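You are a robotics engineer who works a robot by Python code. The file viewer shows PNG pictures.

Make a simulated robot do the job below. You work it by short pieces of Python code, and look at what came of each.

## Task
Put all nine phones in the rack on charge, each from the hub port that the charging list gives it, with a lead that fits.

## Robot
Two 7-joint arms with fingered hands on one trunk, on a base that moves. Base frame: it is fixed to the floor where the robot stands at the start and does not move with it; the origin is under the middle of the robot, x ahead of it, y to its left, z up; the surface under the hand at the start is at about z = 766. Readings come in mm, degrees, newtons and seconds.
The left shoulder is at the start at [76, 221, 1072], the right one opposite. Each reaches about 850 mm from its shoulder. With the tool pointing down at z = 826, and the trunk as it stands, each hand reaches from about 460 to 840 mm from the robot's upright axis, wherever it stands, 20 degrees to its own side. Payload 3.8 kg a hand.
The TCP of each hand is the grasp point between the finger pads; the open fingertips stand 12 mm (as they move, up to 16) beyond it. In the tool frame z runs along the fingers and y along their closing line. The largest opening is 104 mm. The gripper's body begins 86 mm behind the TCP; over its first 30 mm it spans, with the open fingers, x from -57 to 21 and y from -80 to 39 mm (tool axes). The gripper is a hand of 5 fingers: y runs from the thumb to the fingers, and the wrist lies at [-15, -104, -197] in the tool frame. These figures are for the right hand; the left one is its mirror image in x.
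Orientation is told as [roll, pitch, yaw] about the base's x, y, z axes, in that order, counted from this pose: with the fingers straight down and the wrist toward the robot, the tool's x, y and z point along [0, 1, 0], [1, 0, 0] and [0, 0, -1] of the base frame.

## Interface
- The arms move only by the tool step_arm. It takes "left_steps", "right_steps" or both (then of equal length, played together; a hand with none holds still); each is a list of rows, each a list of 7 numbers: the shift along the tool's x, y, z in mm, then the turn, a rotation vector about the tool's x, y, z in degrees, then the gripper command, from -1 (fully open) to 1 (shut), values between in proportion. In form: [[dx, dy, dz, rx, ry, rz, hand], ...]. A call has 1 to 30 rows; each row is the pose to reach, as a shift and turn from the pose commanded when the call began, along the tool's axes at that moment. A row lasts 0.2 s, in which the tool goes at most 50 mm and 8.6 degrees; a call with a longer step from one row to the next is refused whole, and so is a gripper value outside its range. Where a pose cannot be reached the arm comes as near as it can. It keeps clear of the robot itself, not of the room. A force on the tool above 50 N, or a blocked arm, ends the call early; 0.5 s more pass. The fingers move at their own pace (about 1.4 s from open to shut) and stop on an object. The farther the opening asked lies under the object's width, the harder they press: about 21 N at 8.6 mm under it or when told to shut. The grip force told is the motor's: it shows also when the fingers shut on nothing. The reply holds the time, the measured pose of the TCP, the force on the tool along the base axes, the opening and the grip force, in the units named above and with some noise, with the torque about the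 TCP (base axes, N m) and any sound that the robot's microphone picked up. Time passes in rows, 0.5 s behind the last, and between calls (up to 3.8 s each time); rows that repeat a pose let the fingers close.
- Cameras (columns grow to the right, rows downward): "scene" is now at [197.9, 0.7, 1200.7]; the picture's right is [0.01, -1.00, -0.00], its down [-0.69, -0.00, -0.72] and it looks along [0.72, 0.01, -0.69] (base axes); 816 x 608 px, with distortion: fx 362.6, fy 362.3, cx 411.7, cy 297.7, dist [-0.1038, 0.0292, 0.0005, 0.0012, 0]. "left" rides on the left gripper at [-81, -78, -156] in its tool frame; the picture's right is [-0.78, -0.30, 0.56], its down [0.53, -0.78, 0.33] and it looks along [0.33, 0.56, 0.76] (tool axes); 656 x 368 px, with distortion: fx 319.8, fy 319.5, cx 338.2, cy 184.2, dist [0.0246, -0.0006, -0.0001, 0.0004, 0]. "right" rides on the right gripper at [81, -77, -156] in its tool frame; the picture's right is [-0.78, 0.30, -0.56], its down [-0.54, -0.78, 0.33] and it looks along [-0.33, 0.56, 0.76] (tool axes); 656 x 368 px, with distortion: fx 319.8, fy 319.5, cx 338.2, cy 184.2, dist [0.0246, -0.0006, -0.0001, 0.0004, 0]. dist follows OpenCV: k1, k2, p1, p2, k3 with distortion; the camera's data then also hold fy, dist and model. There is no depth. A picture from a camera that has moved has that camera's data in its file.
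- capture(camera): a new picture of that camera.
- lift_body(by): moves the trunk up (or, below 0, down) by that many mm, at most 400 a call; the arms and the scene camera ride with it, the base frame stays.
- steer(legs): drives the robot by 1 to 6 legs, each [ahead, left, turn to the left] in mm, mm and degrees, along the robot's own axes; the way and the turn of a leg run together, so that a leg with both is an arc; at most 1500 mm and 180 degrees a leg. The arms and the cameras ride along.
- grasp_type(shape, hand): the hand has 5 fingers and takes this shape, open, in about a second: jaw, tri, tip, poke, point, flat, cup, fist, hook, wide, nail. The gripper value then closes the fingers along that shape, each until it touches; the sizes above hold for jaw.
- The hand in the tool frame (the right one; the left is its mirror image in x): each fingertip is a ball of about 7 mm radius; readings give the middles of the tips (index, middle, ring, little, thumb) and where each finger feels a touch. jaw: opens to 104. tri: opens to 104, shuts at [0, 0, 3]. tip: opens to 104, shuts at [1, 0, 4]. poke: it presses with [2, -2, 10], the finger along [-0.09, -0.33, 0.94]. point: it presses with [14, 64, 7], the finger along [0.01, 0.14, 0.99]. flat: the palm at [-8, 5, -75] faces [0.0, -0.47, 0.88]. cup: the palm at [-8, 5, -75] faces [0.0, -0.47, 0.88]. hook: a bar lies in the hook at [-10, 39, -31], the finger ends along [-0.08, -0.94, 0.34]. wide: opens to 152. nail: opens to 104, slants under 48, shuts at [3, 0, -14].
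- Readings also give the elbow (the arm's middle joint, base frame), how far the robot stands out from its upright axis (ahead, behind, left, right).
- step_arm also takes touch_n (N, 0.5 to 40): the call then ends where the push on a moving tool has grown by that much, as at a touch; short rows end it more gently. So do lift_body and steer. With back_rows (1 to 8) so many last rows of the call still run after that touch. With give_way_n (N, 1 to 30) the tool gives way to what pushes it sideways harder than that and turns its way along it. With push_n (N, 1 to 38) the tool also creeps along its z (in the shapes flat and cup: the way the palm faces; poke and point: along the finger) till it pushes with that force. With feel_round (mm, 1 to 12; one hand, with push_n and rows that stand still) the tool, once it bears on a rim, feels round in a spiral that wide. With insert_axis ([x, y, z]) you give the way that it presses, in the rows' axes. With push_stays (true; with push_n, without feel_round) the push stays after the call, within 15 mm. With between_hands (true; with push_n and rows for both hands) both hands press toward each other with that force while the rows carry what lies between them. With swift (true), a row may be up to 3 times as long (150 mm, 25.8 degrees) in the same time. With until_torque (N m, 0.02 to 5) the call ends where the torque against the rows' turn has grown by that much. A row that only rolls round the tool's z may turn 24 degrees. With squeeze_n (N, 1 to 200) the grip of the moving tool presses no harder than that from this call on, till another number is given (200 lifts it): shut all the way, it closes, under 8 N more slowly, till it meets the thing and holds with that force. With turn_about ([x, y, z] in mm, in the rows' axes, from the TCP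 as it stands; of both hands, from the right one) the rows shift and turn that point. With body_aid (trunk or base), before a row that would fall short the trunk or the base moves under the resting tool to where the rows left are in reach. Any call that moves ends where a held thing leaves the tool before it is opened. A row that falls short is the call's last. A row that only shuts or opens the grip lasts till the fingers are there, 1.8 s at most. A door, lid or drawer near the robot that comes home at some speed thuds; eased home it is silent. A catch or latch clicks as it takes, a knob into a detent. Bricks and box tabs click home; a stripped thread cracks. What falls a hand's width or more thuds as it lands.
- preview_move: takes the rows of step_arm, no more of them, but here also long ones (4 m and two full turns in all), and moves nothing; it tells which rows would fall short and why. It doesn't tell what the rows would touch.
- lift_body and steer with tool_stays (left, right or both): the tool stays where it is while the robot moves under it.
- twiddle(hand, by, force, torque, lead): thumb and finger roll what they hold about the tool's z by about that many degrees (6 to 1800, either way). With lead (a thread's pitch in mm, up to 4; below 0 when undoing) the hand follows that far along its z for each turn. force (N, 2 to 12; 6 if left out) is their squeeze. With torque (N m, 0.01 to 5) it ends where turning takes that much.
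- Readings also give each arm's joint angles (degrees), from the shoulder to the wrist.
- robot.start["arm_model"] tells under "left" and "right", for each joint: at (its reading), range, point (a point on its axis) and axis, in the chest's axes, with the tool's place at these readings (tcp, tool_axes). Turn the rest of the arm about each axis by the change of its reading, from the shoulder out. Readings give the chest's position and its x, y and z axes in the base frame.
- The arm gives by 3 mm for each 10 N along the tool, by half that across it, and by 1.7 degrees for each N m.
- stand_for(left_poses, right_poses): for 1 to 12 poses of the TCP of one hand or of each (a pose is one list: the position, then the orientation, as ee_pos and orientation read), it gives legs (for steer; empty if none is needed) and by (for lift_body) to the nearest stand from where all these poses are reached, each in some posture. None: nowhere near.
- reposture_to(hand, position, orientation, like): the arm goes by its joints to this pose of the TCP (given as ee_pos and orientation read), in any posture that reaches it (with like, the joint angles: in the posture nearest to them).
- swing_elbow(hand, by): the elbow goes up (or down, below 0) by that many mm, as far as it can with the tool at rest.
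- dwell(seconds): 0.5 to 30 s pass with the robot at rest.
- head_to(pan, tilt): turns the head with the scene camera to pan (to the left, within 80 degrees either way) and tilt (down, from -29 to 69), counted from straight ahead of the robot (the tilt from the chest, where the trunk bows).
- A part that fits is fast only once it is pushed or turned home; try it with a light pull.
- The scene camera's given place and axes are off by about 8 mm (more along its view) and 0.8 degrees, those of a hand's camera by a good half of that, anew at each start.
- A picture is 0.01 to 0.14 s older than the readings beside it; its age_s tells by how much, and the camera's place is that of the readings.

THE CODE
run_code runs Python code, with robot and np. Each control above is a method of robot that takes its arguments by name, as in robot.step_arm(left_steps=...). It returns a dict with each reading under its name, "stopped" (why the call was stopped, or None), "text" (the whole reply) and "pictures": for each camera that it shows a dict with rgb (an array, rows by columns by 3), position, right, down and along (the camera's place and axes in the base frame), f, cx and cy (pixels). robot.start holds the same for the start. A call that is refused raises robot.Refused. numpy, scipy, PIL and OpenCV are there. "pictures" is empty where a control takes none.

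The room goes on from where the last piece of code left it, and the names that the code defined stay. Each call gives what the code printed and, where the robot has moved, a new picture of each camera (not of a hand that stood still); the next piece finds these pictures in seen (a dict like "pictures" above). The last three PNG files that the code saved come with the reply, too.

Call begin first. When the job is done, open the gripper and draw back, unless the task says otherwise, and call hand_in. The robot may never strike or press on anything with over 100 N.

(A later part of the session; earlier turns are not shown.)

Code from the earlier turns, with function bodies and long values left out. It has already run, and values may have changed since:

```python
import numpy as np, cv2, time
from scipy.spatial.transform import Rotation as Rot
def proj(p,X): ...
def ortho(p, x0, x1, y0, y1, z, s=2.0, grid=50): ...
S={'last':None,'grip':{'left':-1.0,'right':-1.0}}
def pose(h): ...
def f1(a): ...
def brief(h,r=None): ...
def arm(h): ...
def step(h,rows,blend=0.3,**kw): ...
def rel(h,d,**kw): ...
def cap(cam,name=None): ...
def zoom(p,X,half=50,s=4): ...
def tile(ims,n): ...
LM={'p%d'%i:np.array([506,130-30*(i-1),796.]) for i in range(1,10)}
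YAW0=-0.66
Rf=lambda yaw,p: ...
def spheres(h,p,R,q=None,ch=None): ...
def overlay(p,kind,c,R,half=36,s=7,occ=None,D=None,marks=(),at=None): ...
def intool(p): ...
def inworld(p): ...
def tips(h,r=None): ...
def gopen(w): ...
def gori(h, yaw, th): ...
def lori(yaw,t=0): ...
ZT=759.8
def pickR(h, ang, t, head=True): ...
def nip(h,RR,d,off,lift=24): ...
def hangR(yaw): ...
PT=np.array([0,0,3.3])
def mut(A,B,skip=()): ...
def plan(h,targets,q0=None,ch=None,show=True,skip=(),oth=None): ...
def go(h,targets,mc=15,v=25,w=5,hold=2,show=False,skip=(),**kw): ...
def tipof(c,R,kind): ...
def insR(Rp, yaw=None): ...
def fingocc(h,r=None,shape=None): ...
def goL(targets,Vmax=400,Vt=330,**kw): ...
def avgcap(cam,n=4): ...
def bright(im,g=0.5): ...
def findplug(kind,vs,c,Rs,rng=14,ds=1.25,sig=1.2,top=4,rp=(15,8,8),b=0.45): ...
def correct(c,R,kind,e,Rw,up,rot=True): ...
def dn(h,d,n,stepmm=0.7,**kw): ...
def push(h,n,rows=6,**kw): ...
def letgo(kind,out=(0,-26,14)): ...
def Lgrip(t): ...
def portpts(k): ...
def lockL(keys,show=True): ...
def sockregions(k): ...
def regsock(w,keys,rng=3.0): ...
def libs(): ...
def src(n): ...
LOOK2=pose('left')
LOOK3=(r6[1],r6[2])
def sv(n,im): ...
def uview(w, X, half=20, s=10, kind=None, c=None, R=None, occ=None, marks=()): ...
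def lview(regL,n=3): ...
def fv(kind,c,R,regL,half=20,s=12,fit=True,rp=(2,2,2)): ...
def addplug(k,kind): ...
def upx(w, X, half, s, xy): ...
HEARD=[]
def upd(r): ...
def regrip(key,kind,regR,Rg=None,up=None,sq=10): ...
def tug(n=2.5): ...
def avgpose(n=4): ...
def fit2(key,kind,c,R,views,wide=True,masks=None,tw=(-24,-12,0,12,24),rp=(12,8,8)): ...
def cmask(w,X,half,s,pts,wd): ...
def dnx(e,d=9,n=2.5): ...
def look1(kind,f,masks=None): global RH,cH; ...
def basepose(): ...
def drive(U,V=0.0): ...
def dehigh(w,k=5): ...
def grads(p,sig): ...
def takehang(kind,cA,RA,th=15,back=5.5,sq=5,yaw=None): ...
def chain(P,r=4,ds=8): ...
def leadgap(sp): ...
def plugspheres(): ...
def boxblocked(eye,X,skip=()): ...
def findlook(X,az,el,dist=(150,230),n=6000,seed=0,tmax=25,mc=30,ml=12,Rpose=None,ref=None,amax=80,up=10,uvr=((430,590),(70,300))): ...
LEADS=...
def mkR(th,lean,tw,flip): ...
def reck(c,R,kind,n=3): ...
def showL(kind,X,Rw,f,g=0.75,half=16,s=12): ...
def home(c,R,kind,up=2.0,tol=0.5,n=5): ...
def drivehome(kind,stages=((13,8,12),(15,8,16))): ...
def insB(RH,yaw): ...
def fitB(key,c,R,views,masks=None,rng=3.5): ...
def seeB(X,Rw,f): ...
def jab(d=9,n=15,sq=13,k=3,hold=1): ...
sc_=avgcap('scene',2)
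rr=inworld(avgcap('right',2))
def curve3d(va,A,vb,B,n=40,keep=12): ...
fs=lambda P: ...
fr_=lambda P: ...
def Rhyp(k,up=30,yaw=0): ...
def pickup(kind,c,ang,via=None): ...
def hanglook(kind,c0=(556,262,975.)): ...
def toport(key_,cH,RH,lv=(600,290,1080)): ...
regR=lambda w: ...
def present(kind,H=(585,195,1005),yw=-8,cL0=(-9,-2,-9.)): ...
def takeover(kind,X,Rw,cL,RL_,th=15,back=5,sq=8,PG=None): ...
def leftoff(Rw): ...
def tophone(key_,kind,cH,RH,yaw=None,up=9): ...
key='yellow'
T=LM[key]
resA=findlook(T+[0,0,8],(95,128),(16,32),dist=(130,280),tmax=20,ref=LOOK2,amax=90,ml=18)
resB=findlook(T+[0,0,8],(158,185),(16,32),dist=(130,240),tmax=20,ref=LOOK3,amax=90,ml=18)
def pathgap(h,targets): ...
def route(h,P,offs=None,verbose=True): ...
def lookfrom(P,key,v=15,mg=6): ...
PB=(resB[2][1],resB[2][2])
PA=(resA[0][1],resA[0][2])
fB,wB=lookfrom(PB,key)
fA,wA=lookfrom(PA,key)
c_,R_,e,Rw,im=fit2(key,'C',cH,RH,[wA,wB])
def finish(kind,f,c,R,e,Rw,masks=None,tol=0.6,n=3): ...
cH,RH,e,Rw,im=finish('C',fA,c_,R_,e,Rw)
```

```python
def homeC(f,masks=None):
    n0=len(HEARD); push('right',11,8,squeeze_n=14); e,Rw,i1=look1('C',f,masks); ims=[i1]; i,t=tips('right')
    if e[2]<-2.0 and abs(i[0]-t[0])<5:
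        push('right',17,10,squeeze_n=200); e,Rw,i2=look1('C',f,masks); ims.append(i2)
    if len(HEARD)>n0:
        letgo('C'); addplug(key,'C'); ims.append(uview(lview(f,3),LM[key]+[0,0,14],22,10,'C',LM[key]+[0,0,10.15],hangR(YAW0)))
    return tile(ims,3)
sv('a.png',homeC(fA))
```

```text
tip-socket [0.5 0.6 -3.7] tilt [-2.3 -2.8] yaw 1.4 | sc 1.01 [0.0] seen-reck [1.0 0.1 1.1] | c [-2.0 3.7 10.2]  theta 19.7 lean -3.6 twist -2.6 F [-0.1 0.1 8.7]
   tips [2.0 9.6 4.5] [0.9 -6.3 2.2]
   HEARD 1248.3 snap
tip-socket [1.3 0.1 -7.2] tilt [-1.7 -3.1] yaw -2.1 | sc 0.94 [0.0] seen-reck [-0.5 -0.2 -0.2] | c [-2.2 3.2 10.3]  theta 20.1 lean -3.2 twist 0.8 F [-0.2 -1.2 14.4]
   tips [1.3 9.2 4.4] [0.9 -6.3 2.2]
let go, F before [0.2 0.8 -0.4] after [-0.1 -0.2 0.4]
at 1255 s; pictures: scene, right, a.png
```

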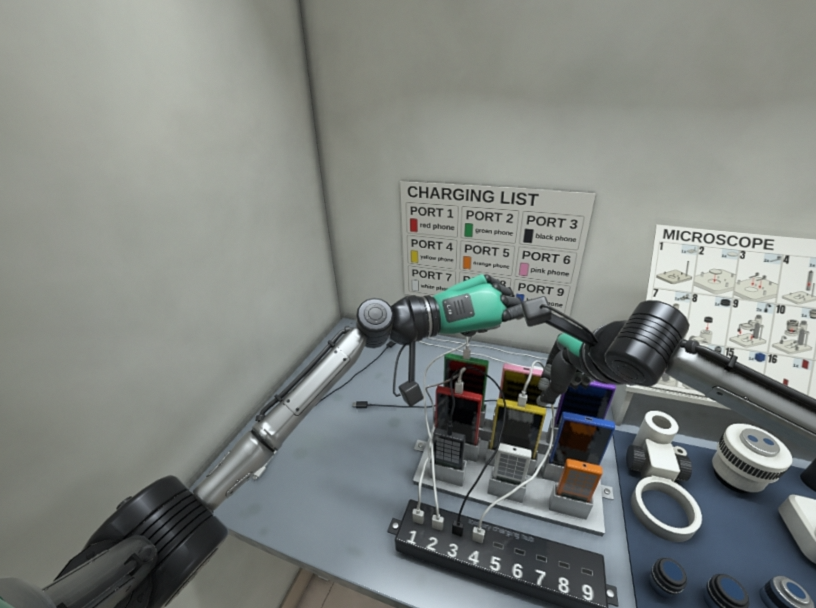

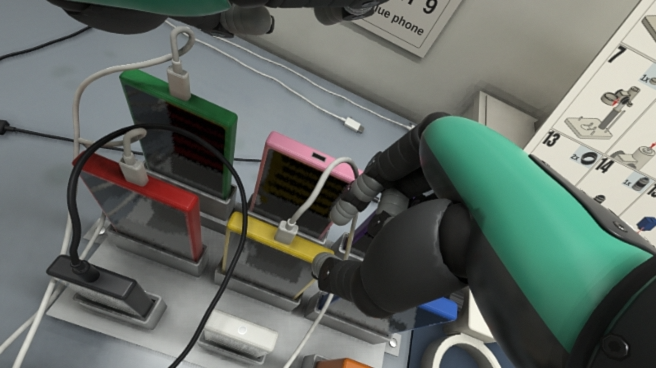

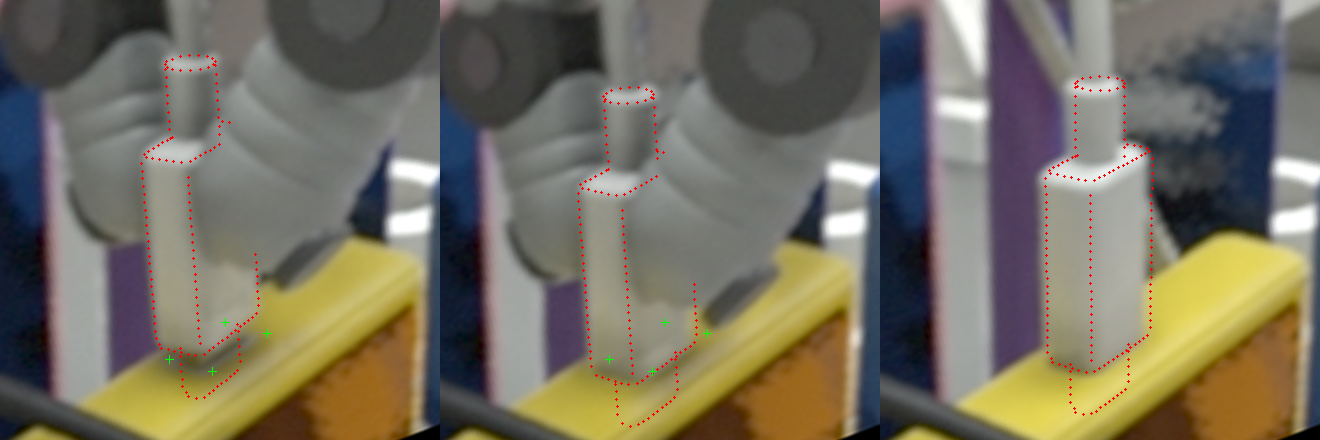

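```python
def retreat():
    r=rel('right',[-5,-10,50],v=8,touch_n=4,q=True,hold=0); r=rel('right',[-25,-15,50],v=15,touch_n=4,q=True)
    go('right',([500,-90,1090],gori('right',20,-20)),v=25)
    b=route('left',(np.array([620,260,1060.]),Rf(-10,45))); goL(b[1],v=20,w=5,hold=0); goL(([600,310,950],Rf(10,30)),v=25)
def survey():
    global sc_,rr
    sc_=avgcap('scene',2); rr=inworld(avgcap('right',2)); ims=[]
    for p_,(x0,y0) in ((sc_,(350,300)),(rr,(100,0))):
        I=cv2.resize(p_['rgb'][y0:y0+300,x0:x0+300],None,fx=3,fy=3,interpolation=cv2.INTER_CUBIC)
        for v in LEADS.values():
            for u in (proj(p_,chain(v,ds=14)[:,:3])-[x0,y0])*3+1: cv2.circle(I,(int(u[0]),int(u[1])),1,(255,0,0),-1)
        ims.append(I)
    return tile(ims,2)
retreat(); sv('a.png',survey())
ll=inworld(avgcap('left',2)); sv('b.png',tile([ortho(p,420,1010,150,530,ZT+3,1.4) for p in (sc_,rr,ll)],3))
```

```text
route via [] lead gap 24 clear 33
at 1267 s; pictures: scene, right, left, a.png, b.png
```

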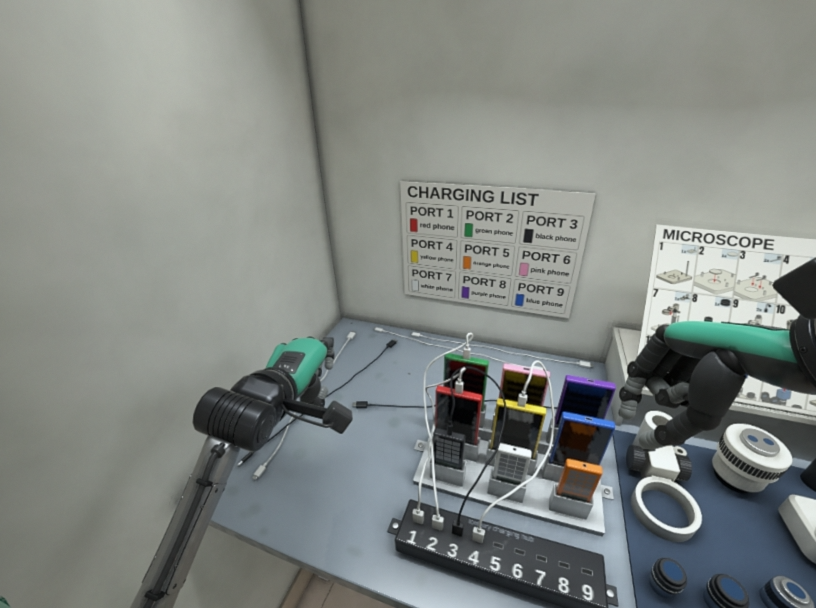

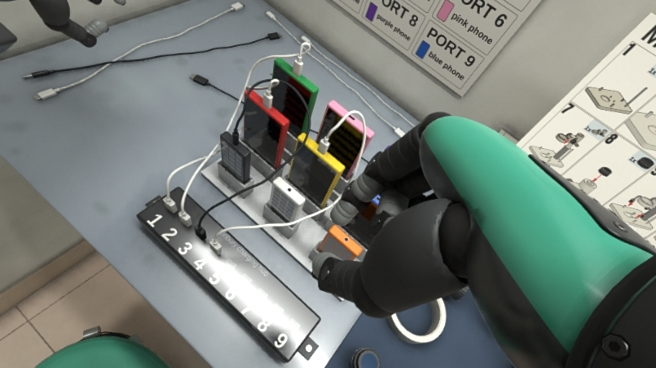

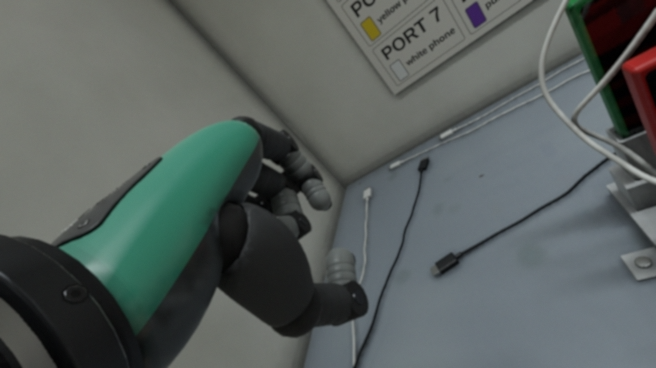

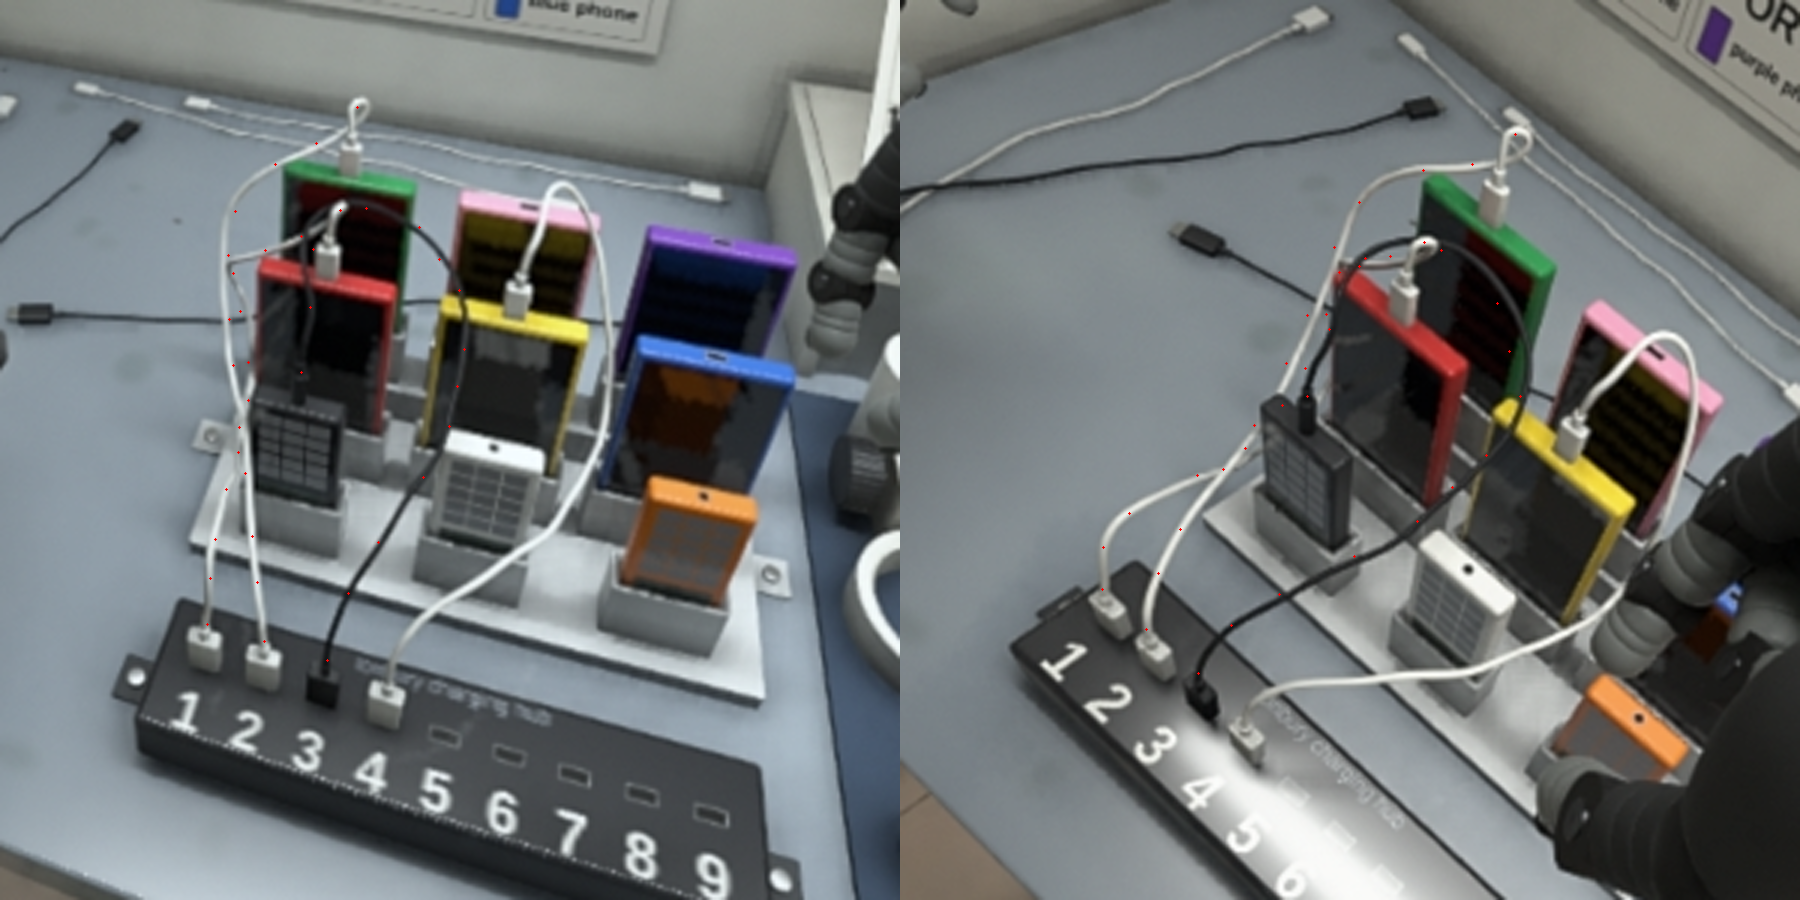

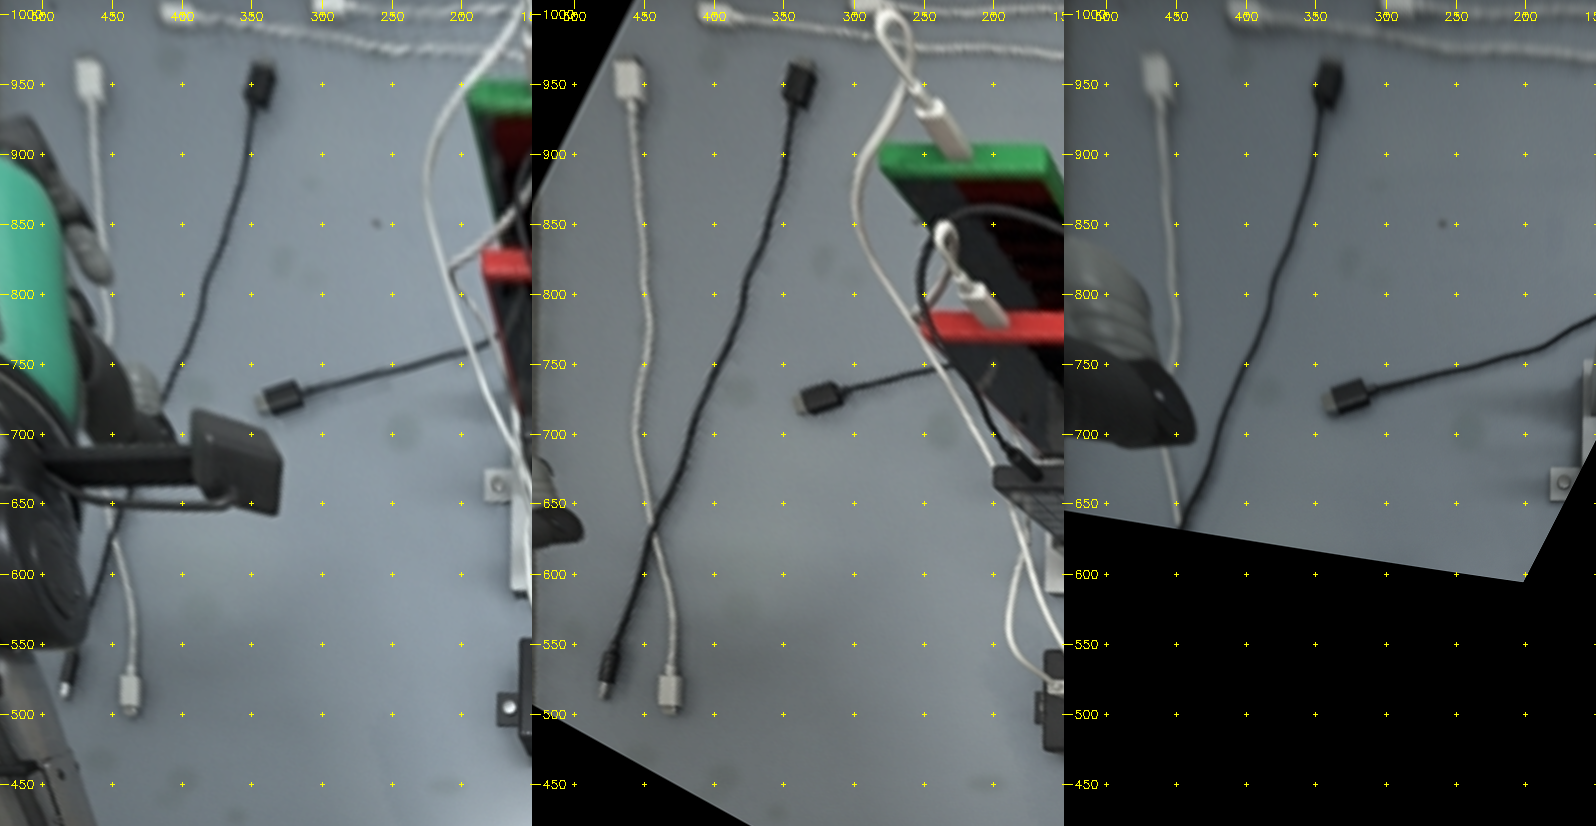

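```python
LEADS['l4']=curve3d(sc_,fs([(388,688),(400,640),(440,600),(500,565),(560,520),(600,440),(610,360),(600,260),(585,205),(562,185),(540,220),(520,275)]),rr,fr_([(1245,725),(1265,695),(1330,683),(1420,678),(1490,665),(1590,620),(1650,560),(1690,450),(1692,370),(1670,335),(1625,360),(1578,420)]))
print(np.round(LEADS['l4']).astype(int).tolist())
for k in ('p5','p6','p7','p8','pink','white','orange','blue'):
    R=gori('right',0,-13); print(k,leadgap(spheres('right',LM[k]+[0,0,20],R)),end=' ')
kind='A'
cc,RR,d,im=pickup('A',[727,326],103); sv('a.png',im); arm('left')
```

```text
[[511, 37, 820], [568, 29, 779], [628, 9, 723], [606, -16, 809], [604, -31, 849], [646, -46, 852], [672, -50, 865], [694, -44, 897], [704, -37, 925], [702, -18, 970], [690, -2, 974], [671, 5, 945]]
p5 (25, 'index', 'o.l4') p6 (40, 'index', 'o.l4') p7 (48, 'index', 'o.l4') p8 (67, 'index', 'o.l4') pink (0, 'thumb', 'o.l4') white (9, 'index', 'o.l4') orange (66, 'index', 'o.l4') blue (58, 'index', 'o.l4') plug [726.1 323.5 763.5] ang 108.6 sc 1.31
touch [None, None, None, None, [1.8, -25.2, -7.5]] mid [722.8 328.0 768.6] mid in plug [4.8 0.3 4.8] ang 107.7 sc 1.35
   left q [29.7, 13.6, 6.0, 66.6, 18.3, -53.8, 10.4] elbow [282.4 292.3 951.9] chest [95.0 -1.0 1200.4]
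at 1274 s; pictures: scene, left, a.png
```

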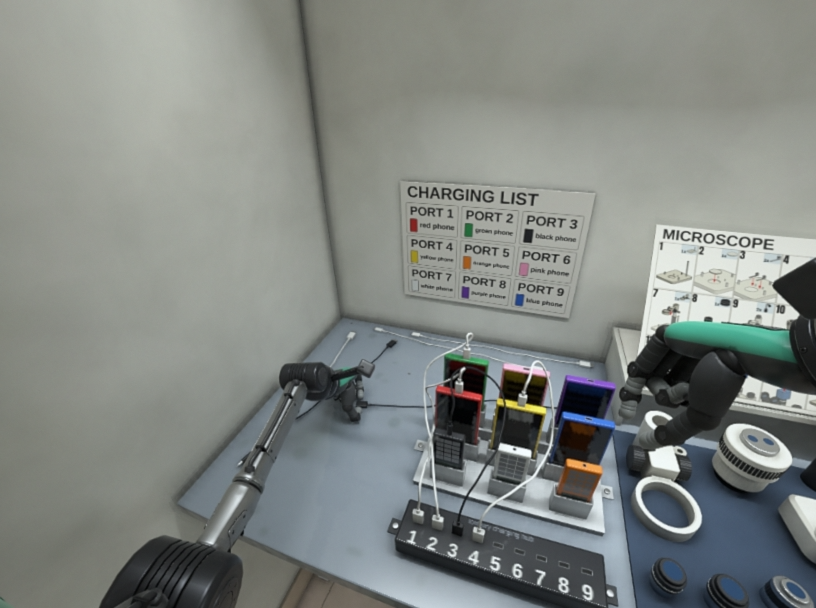

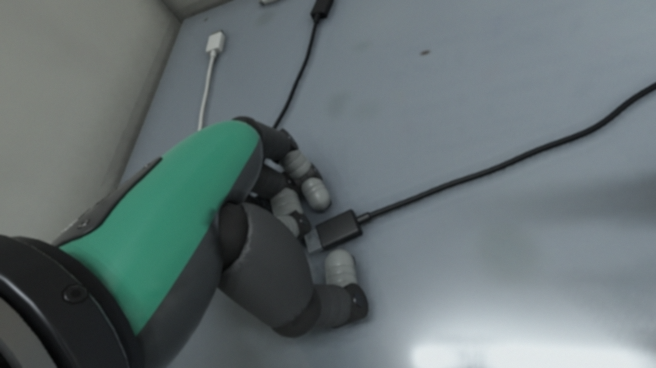

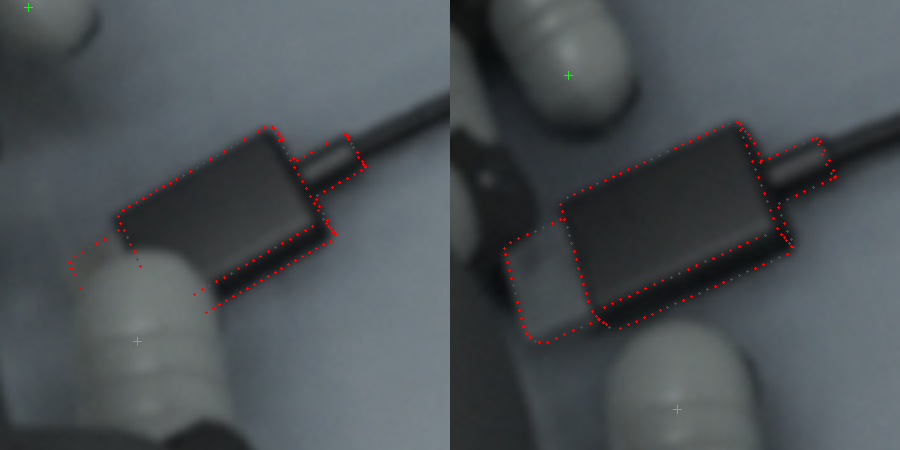

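```python
LEADS['l4']=np.vstack([[(511,37,825),(520,30,850),(548,8,852),(575,-15,850)],LEADS['l4'][4:]])
r=nip('left',RR,d,5)
goL([([775,345,900],Rf(10,15)),([810,360,1050],Rf(5,30))],v=18,w=4)
goL([([820,360,1180],Rf(0,50)),([820,360,1290],Rf(0,60))],v=12,w=4); brief('left')
```

```text
L p [726.3 327.6 775.7] o [-15.1 -0.3 18.5] F [-0.1 0.1 -0.2] gap 9.2 gf 9.7 {'left_touch': [[-1.3, 5.9, -10.2], None, None, None, [-0.5, -8.7, -7.9]], "left joints allow a turn about the tool's z of": [60.0, -80.0]} 
L p [818.2 360.1 1289.7] o [-0.5 -59.9 0.3] F [-0.2 0.0 -0.2] gap 9.0 gf 9.7 {'left_touch': [[-1.9, 6.4, -11.3], None, None, None, [-2.5, -9.4, -7.5]], "left joints allow a turn about the tool's z of": [100.0, -150.0]}
at 1291 s; pictures: scene, left
```

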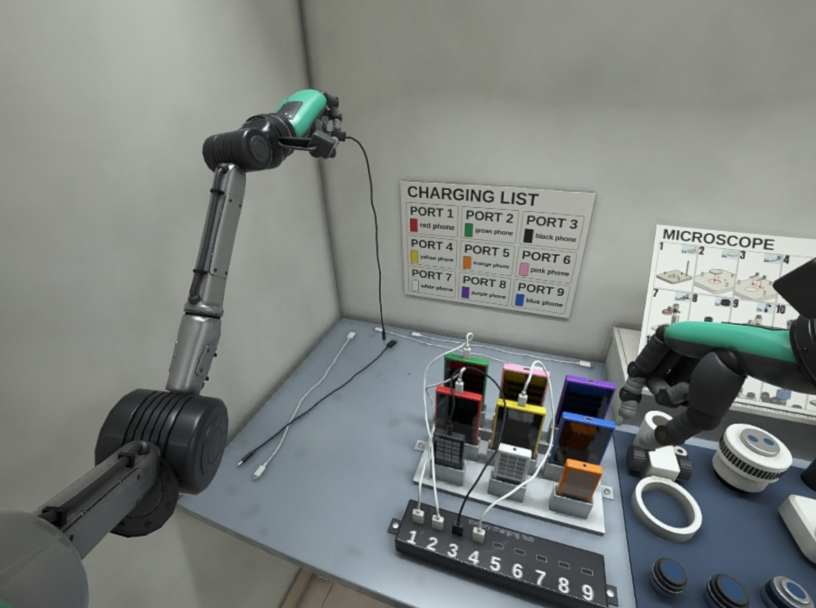

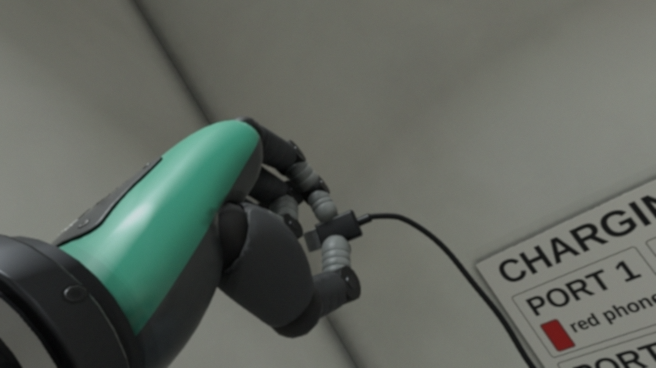

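```python
goL([([590,375,1290],Rf(0,60))],v=15,w=4,hold=8)
goL([([590,375,1205],Rf(0,50)),([625,372,1135],Rf(0,45))],v=8,w=3); s1=cap('scene')
goL([([700,355,1020],Rf(0,35)),([760,330,900],Rf(5,15))],v=10,w=3)
sv('a.png',s1['rgb'])
```

```text
at 1309 s; pictures: scene, left, a.png
```

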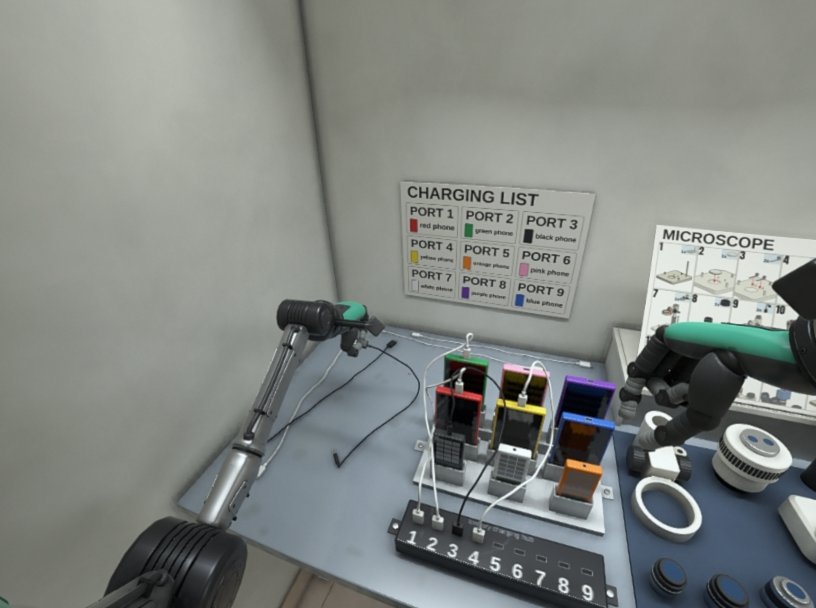

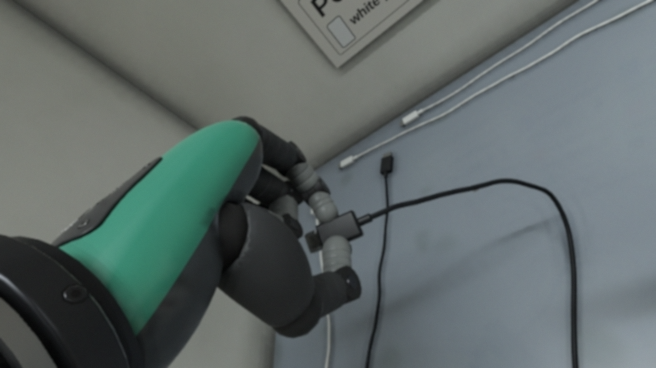

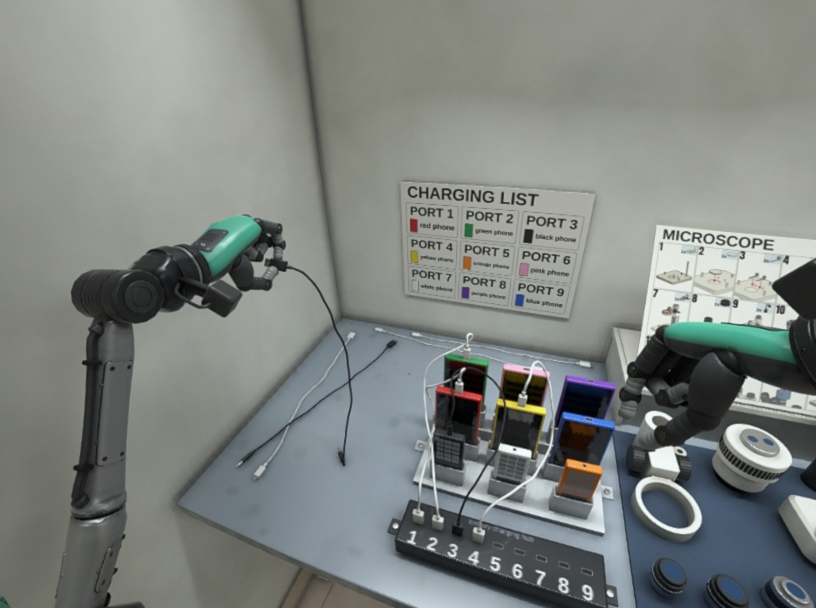

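```python
Rl=lori(10,15)
goL(([745,325,ZT+30],Rl),v=12,w=3)
r=dn('left',40,2.0,1.5); brief('left')
step('left',[[0,0,0,0,0,0,gopen(30)]]*3,squeeze_n=200); rel('left',[0,0,30],v=8,q=True,hold=0)
goL(([620,330,900],lori(10,15)),v=20)
sc_=avgcap('scene',2); rr=inworld(avgcap('right',2)); ll=inworld(avgcap('left',2)); sv('b.png',tile([ortho(p,480,850,170,480,ZT+3,2) for p in (sc_,rr,ll)],3))
```

```text
L p [744.4 326.2 756.6] o [-14.8 0.1 10.3] F [0.5 0.0 1.0] gap 7.7 gf 11.2 {'left_touch': [[-3.5, 6.2, -10.7], None, None, None, [-2.8, -9.6, -8.7]], "left joints allow a turn about the tool's z of": [40.0, -70.0], 'stopped in row 25 (left hand)': "the force on the tool changed by as much as was asked; the commanded pose now lies on the row's line, as far along as the tool got"} STOP stopped in row 25 (left hand): the force on the tool changed by as much as was asked; the commanded pose now lies on the row's line, as far along as the tool got
at 1322 s; pictures: scene, left, b.png
```

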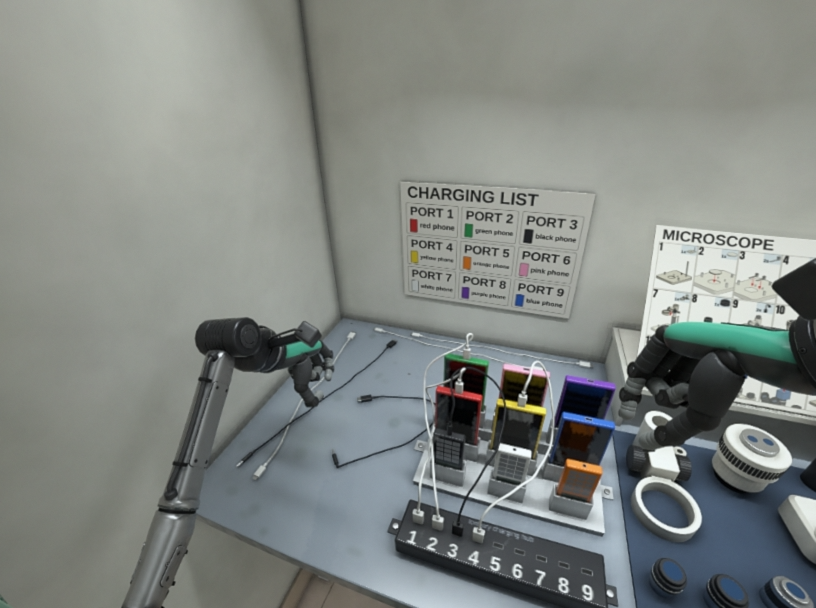

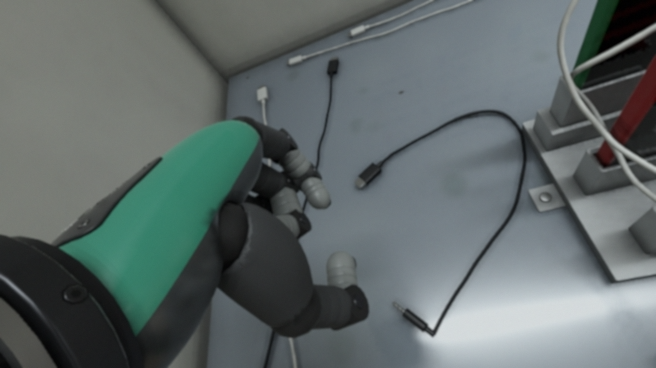

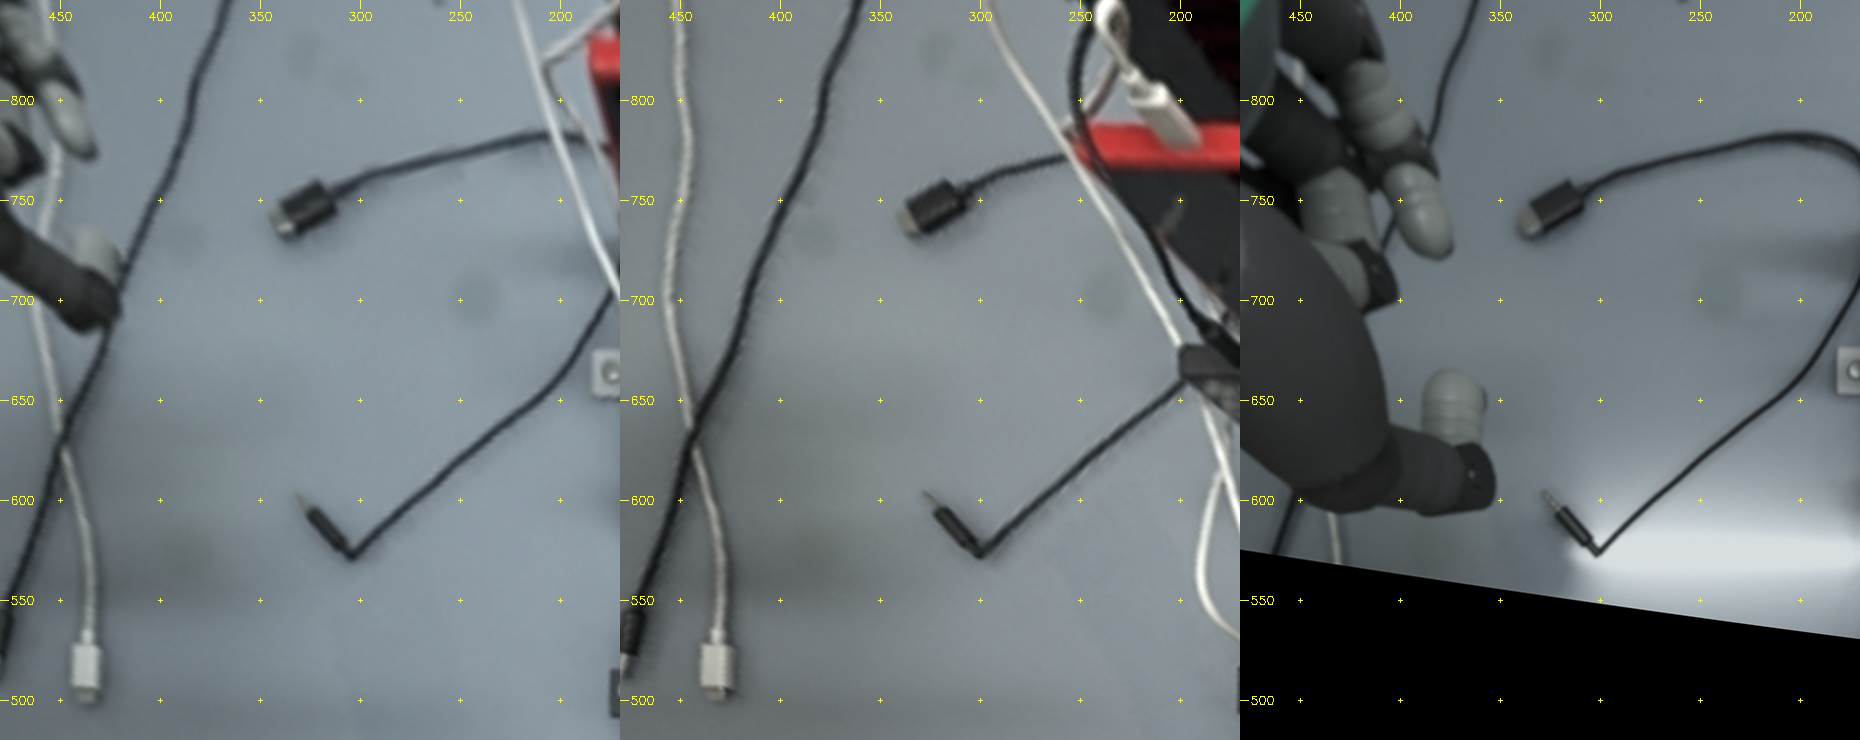

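```python
kind='B'; S['deh']=5
R=pickR('left',42,15,True); print(plan('left',[([590,314,860],R),([590,314,760],R)]))
cc,RR,d,im=pickup('B',[588,314],42,[([590,314,860],R)]); sv('a.png',im); arm('left')
```

```text
[590.0 314.0 860.0] q [ 27  27  10  82  61 -98 -46] e0/0 el [259 356 968] wrist-wallL:42 fore-wallL:52 elbow-wallL:96 
[590.0 314.0 760.0] q [ 25  24   8  69  59 -87 -58] e0/0 el [253 342 958] wrist-wallL:42 palm-table:43 fore-wallL:52 
(True, 42, array([ 24.74,  24.05,   7.67,  69.03,  58.71, -87.  , -57.74]))
plug [582.6 312.5 763.8] ang 41.6 sc 1.19
touch [[1.7, 12.4, -7.8], None, None, None, [2.0, -21.0, -7.4]] mid [587.7 317.8 768.3] mid in plug [6.2 -3.5 4.5] ang 44.0 sc 1.05
   left q [24.1, 23.9, 7.8, 68.5, 58.8, -86.5, -58.8] elbow [252.5 343.5 956.1] chest [94.8 -0.9 1200.7]
at 1331 s; pictures: scene, left, a.png
```

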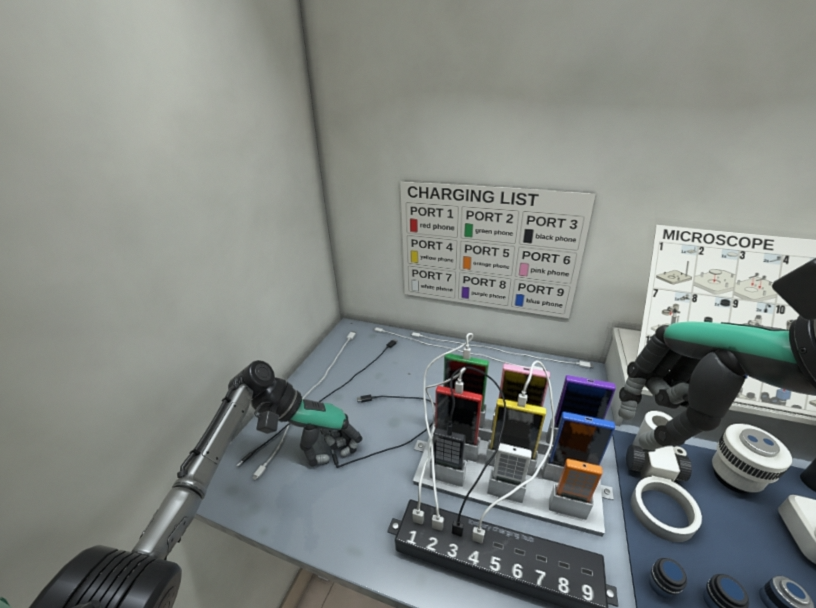

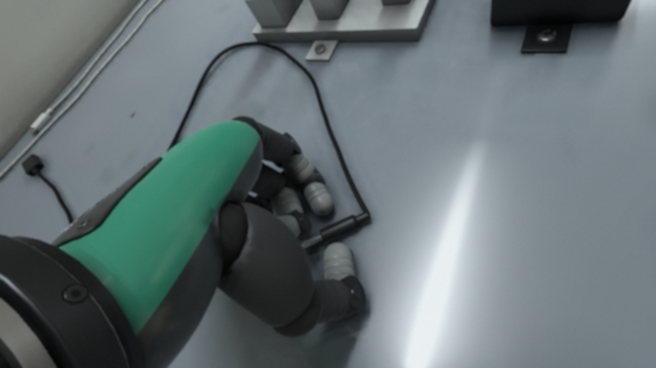

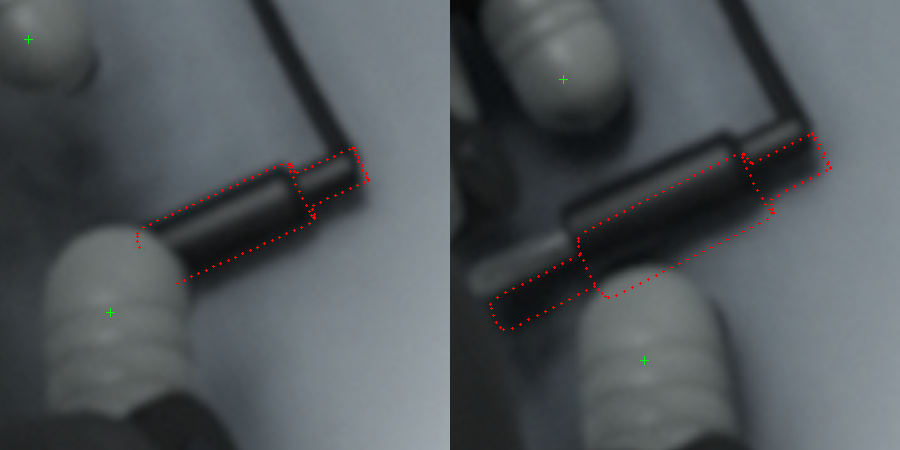

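```python
r=nip('left',RR,np.array([5.8,0,4.5]),6); print(S['last']['left_fingertips'])
l=avgcap('left',3); l['rgb']=bright(l['rgb'],0.7); v=intool(l)
X,R2,sc,cs,e=findplug('B',[(v,fingocc('left',l['rd']))],np.array([-9,-1,-9.]),[Lgrip(15)],rng=3,ds=0.7,top=1); print(X,R2[:,0],sc)
sv('a.png',overlay(v,'B',X,R2,45,6,fingocc('left',l['rd'])))
goL([([600,320,880],lori(-20,10)),([660,335,1020],Rf(0,20)),([700,345,1150],Rf(0,40)),([680,345,1280],Rf(0,60))],v=16,w=4); brief('left')
```

```text
L p [587.7 315.0 776.2] o [-14.9 0.0 -48.2] F [0.2 -0.4 0.1] gap 0.3 gf 9.4 {'left_touch': [[-3.9, 1.1, -9.6], None, None, None, [-3.0, -6.2, -10.0]], "left joints allow a turn about the tool's z of": [50.0, -200.0]} 
[[-3.2, 6.7, -13.4], [8.3, -2.1, -57.7], [25.7, -4.2, -64.8], [36.5, -5.7, -69.7], [-4.2, -11.2, -15.6]]
[ -9.44  -3.65 -12.04] [ 0.94 -0.06 -0.32] 1.193209225363499
L p [683.1 347.1 1280.1] o [0.2 -60.0 -0.2] F [-0.1 0.1 0.4] gap 1.3 gf 9.3 {'left_touch': [[-2.7, -0.5, -10.5], None, None, None, [-3.0, -7.0, -10.8]], "left joints allow a turn about the tool's z of": [200.0, -240.0]}
at 1347 s; pictures: scene, left, a.png
```

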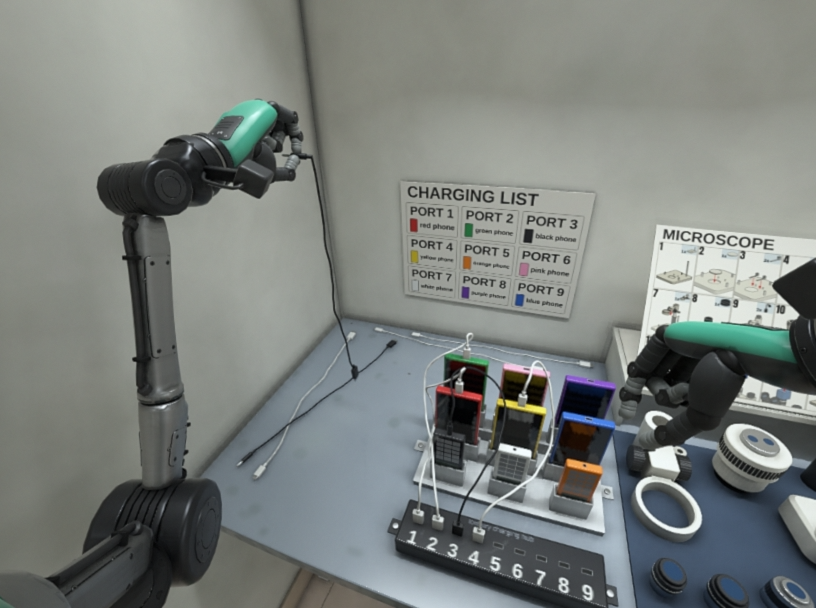

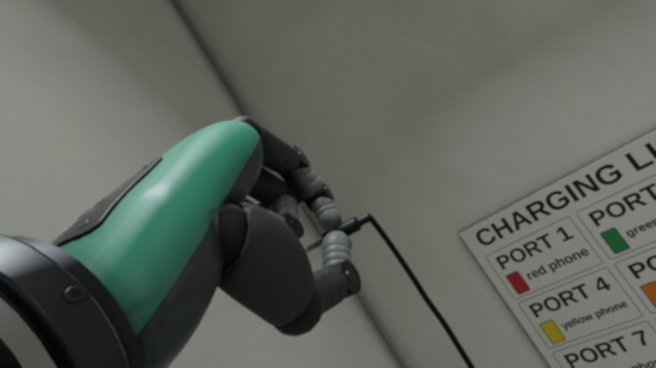

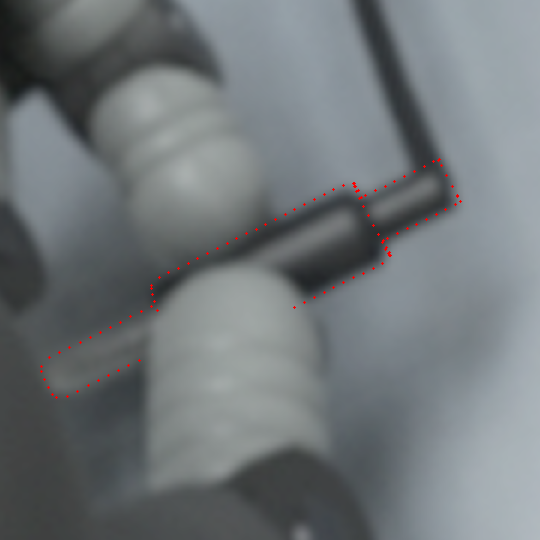

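```python
S['deh']=0
goL([([600,310,1350],Rf(0,70)),([550,295,1390],Rf(0,75))],v=12,w=3)
cA,RA,VS,im=hanglook('A',(556,266,960)); sv('a.png',im)
l=avgcap('left',4); sv('b.png',zoom(dict(l,rgb=bright(l['rgb'],0.6)),(360,225),45,8))
```

```text
c [544.9 273.1 971.0] axis [-0.01 -0.02 -1.  ] normal yaw -89.9 1.72 [0.3 0.4]
at 1367 s; pictures: scene, right, left, a.png, b.png
```

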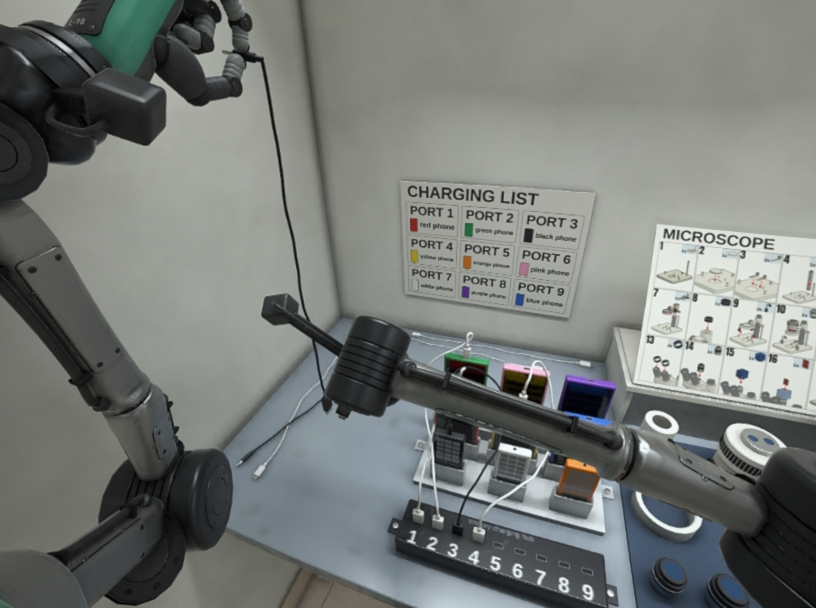

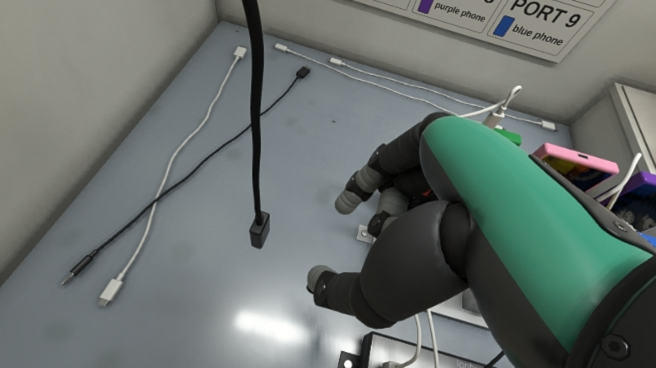

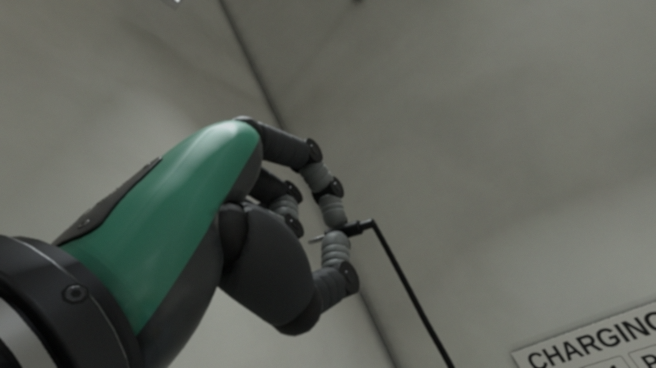

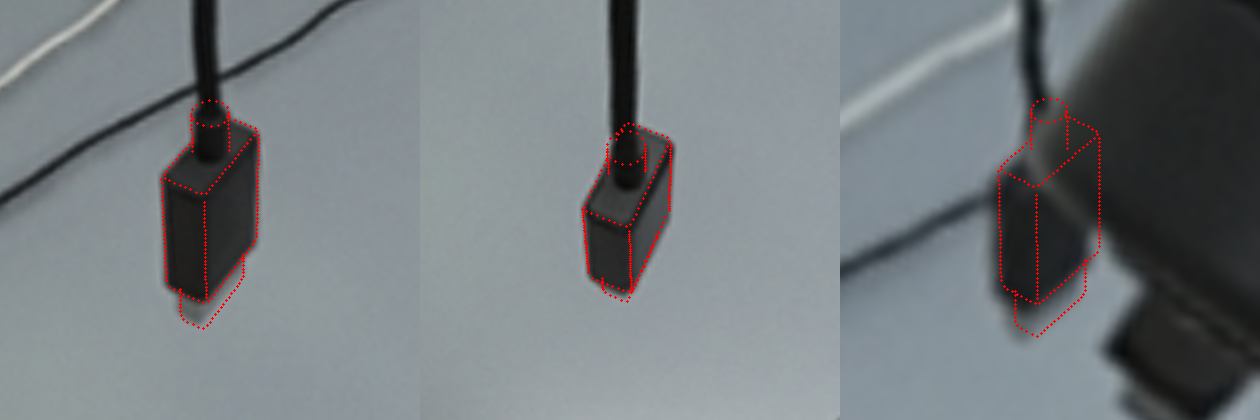

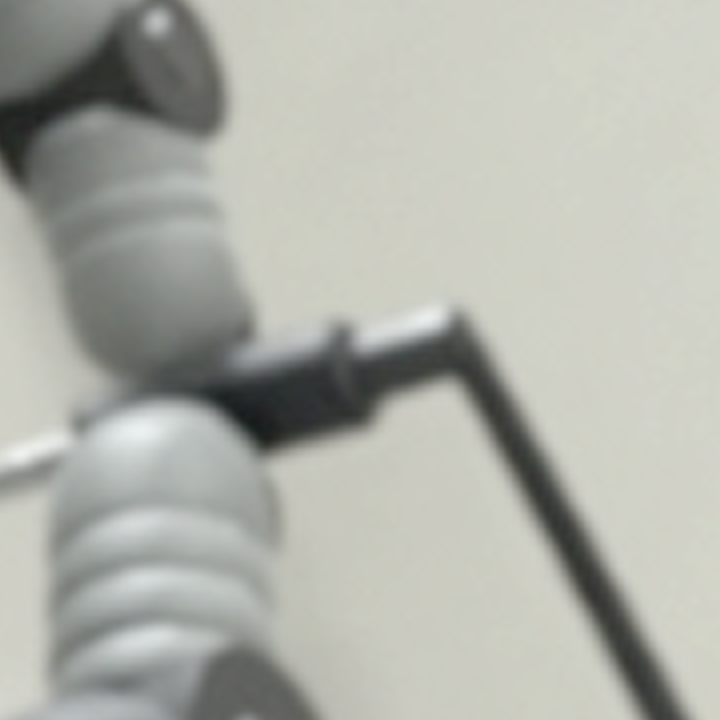

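```python
brief('left'); print(S['last']['left_fingertips'])
for yc in (90,80,70):
    Rg=gori('right',yc,-12); gp=cA+[0,0,4.5]
    plan('right',[(gp-Rg@PT-Rg@[45,0,14],Rg),(gp-Rg@PT,Rg)])
```

```text
L p [549.4 297.0 1391.6] o [-0.3 -75.0 0.4] F [0.0 0.3 -0.3] gap 0.9 gf 9.6 {'left_touch': [[-3.1, 1.1, -9.6], None, None, None, [-4.3, -6.2, -10.7]], "right joints allow a turn about the tool's z of": [60.0, -70.0]} 
[[-4.0, 6.0, -13.6], [8.3, -2.1, -57.7], [25.7, -4.2, -64.8], [37.6, -4.5, -70.7], [-2.6, -10.8, -15.1]]
[592.6 273.1 983.1] q [ 92 -21 -90  30 121 -63 -42] e21/21 el [ 397  -89 1183] cam-o.fore:81 curl-pl_red:109 curl-red:114 
[545.6 273.1 978.8] q [ 92 -21 -91  36 119 -64 -37] e0/10 el [ 397  -90 1182] index-o.elbow:121 thumb-red:141 thumb-pl_red:147 
[591.8 264.8 983.1] q [ 92 -21 -90  31 117 -61 -33] e4/4 el [ 397  -89 1183] cam-o.fore:82 curl-pl_red:109 curl-red:113 
[545.6 273.0 978.8] q [ 93 -14 -93  49 114 -55 -20] e0/0 el [ 410 -120 1187] cam-o.fore:120 thumb-red:142 thumb-pl_red:148 
[589.7 256.8 983.1] q [ 83 -15 -71  46  86 -63 -12] e0/0 el [ 406 -121 1146] cam-o.fore:82 curl-pl_red:108 curl-red:113 
[545.6 272.9 978.8] q [ 81 -12 -75  59  82 -61  -2] e0/0 el [ 409 -134 1135] cam-o.fore:104 curl-red:144 thumb-red:144
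at 1367 s; pictures: none, as the robot has not moved
```

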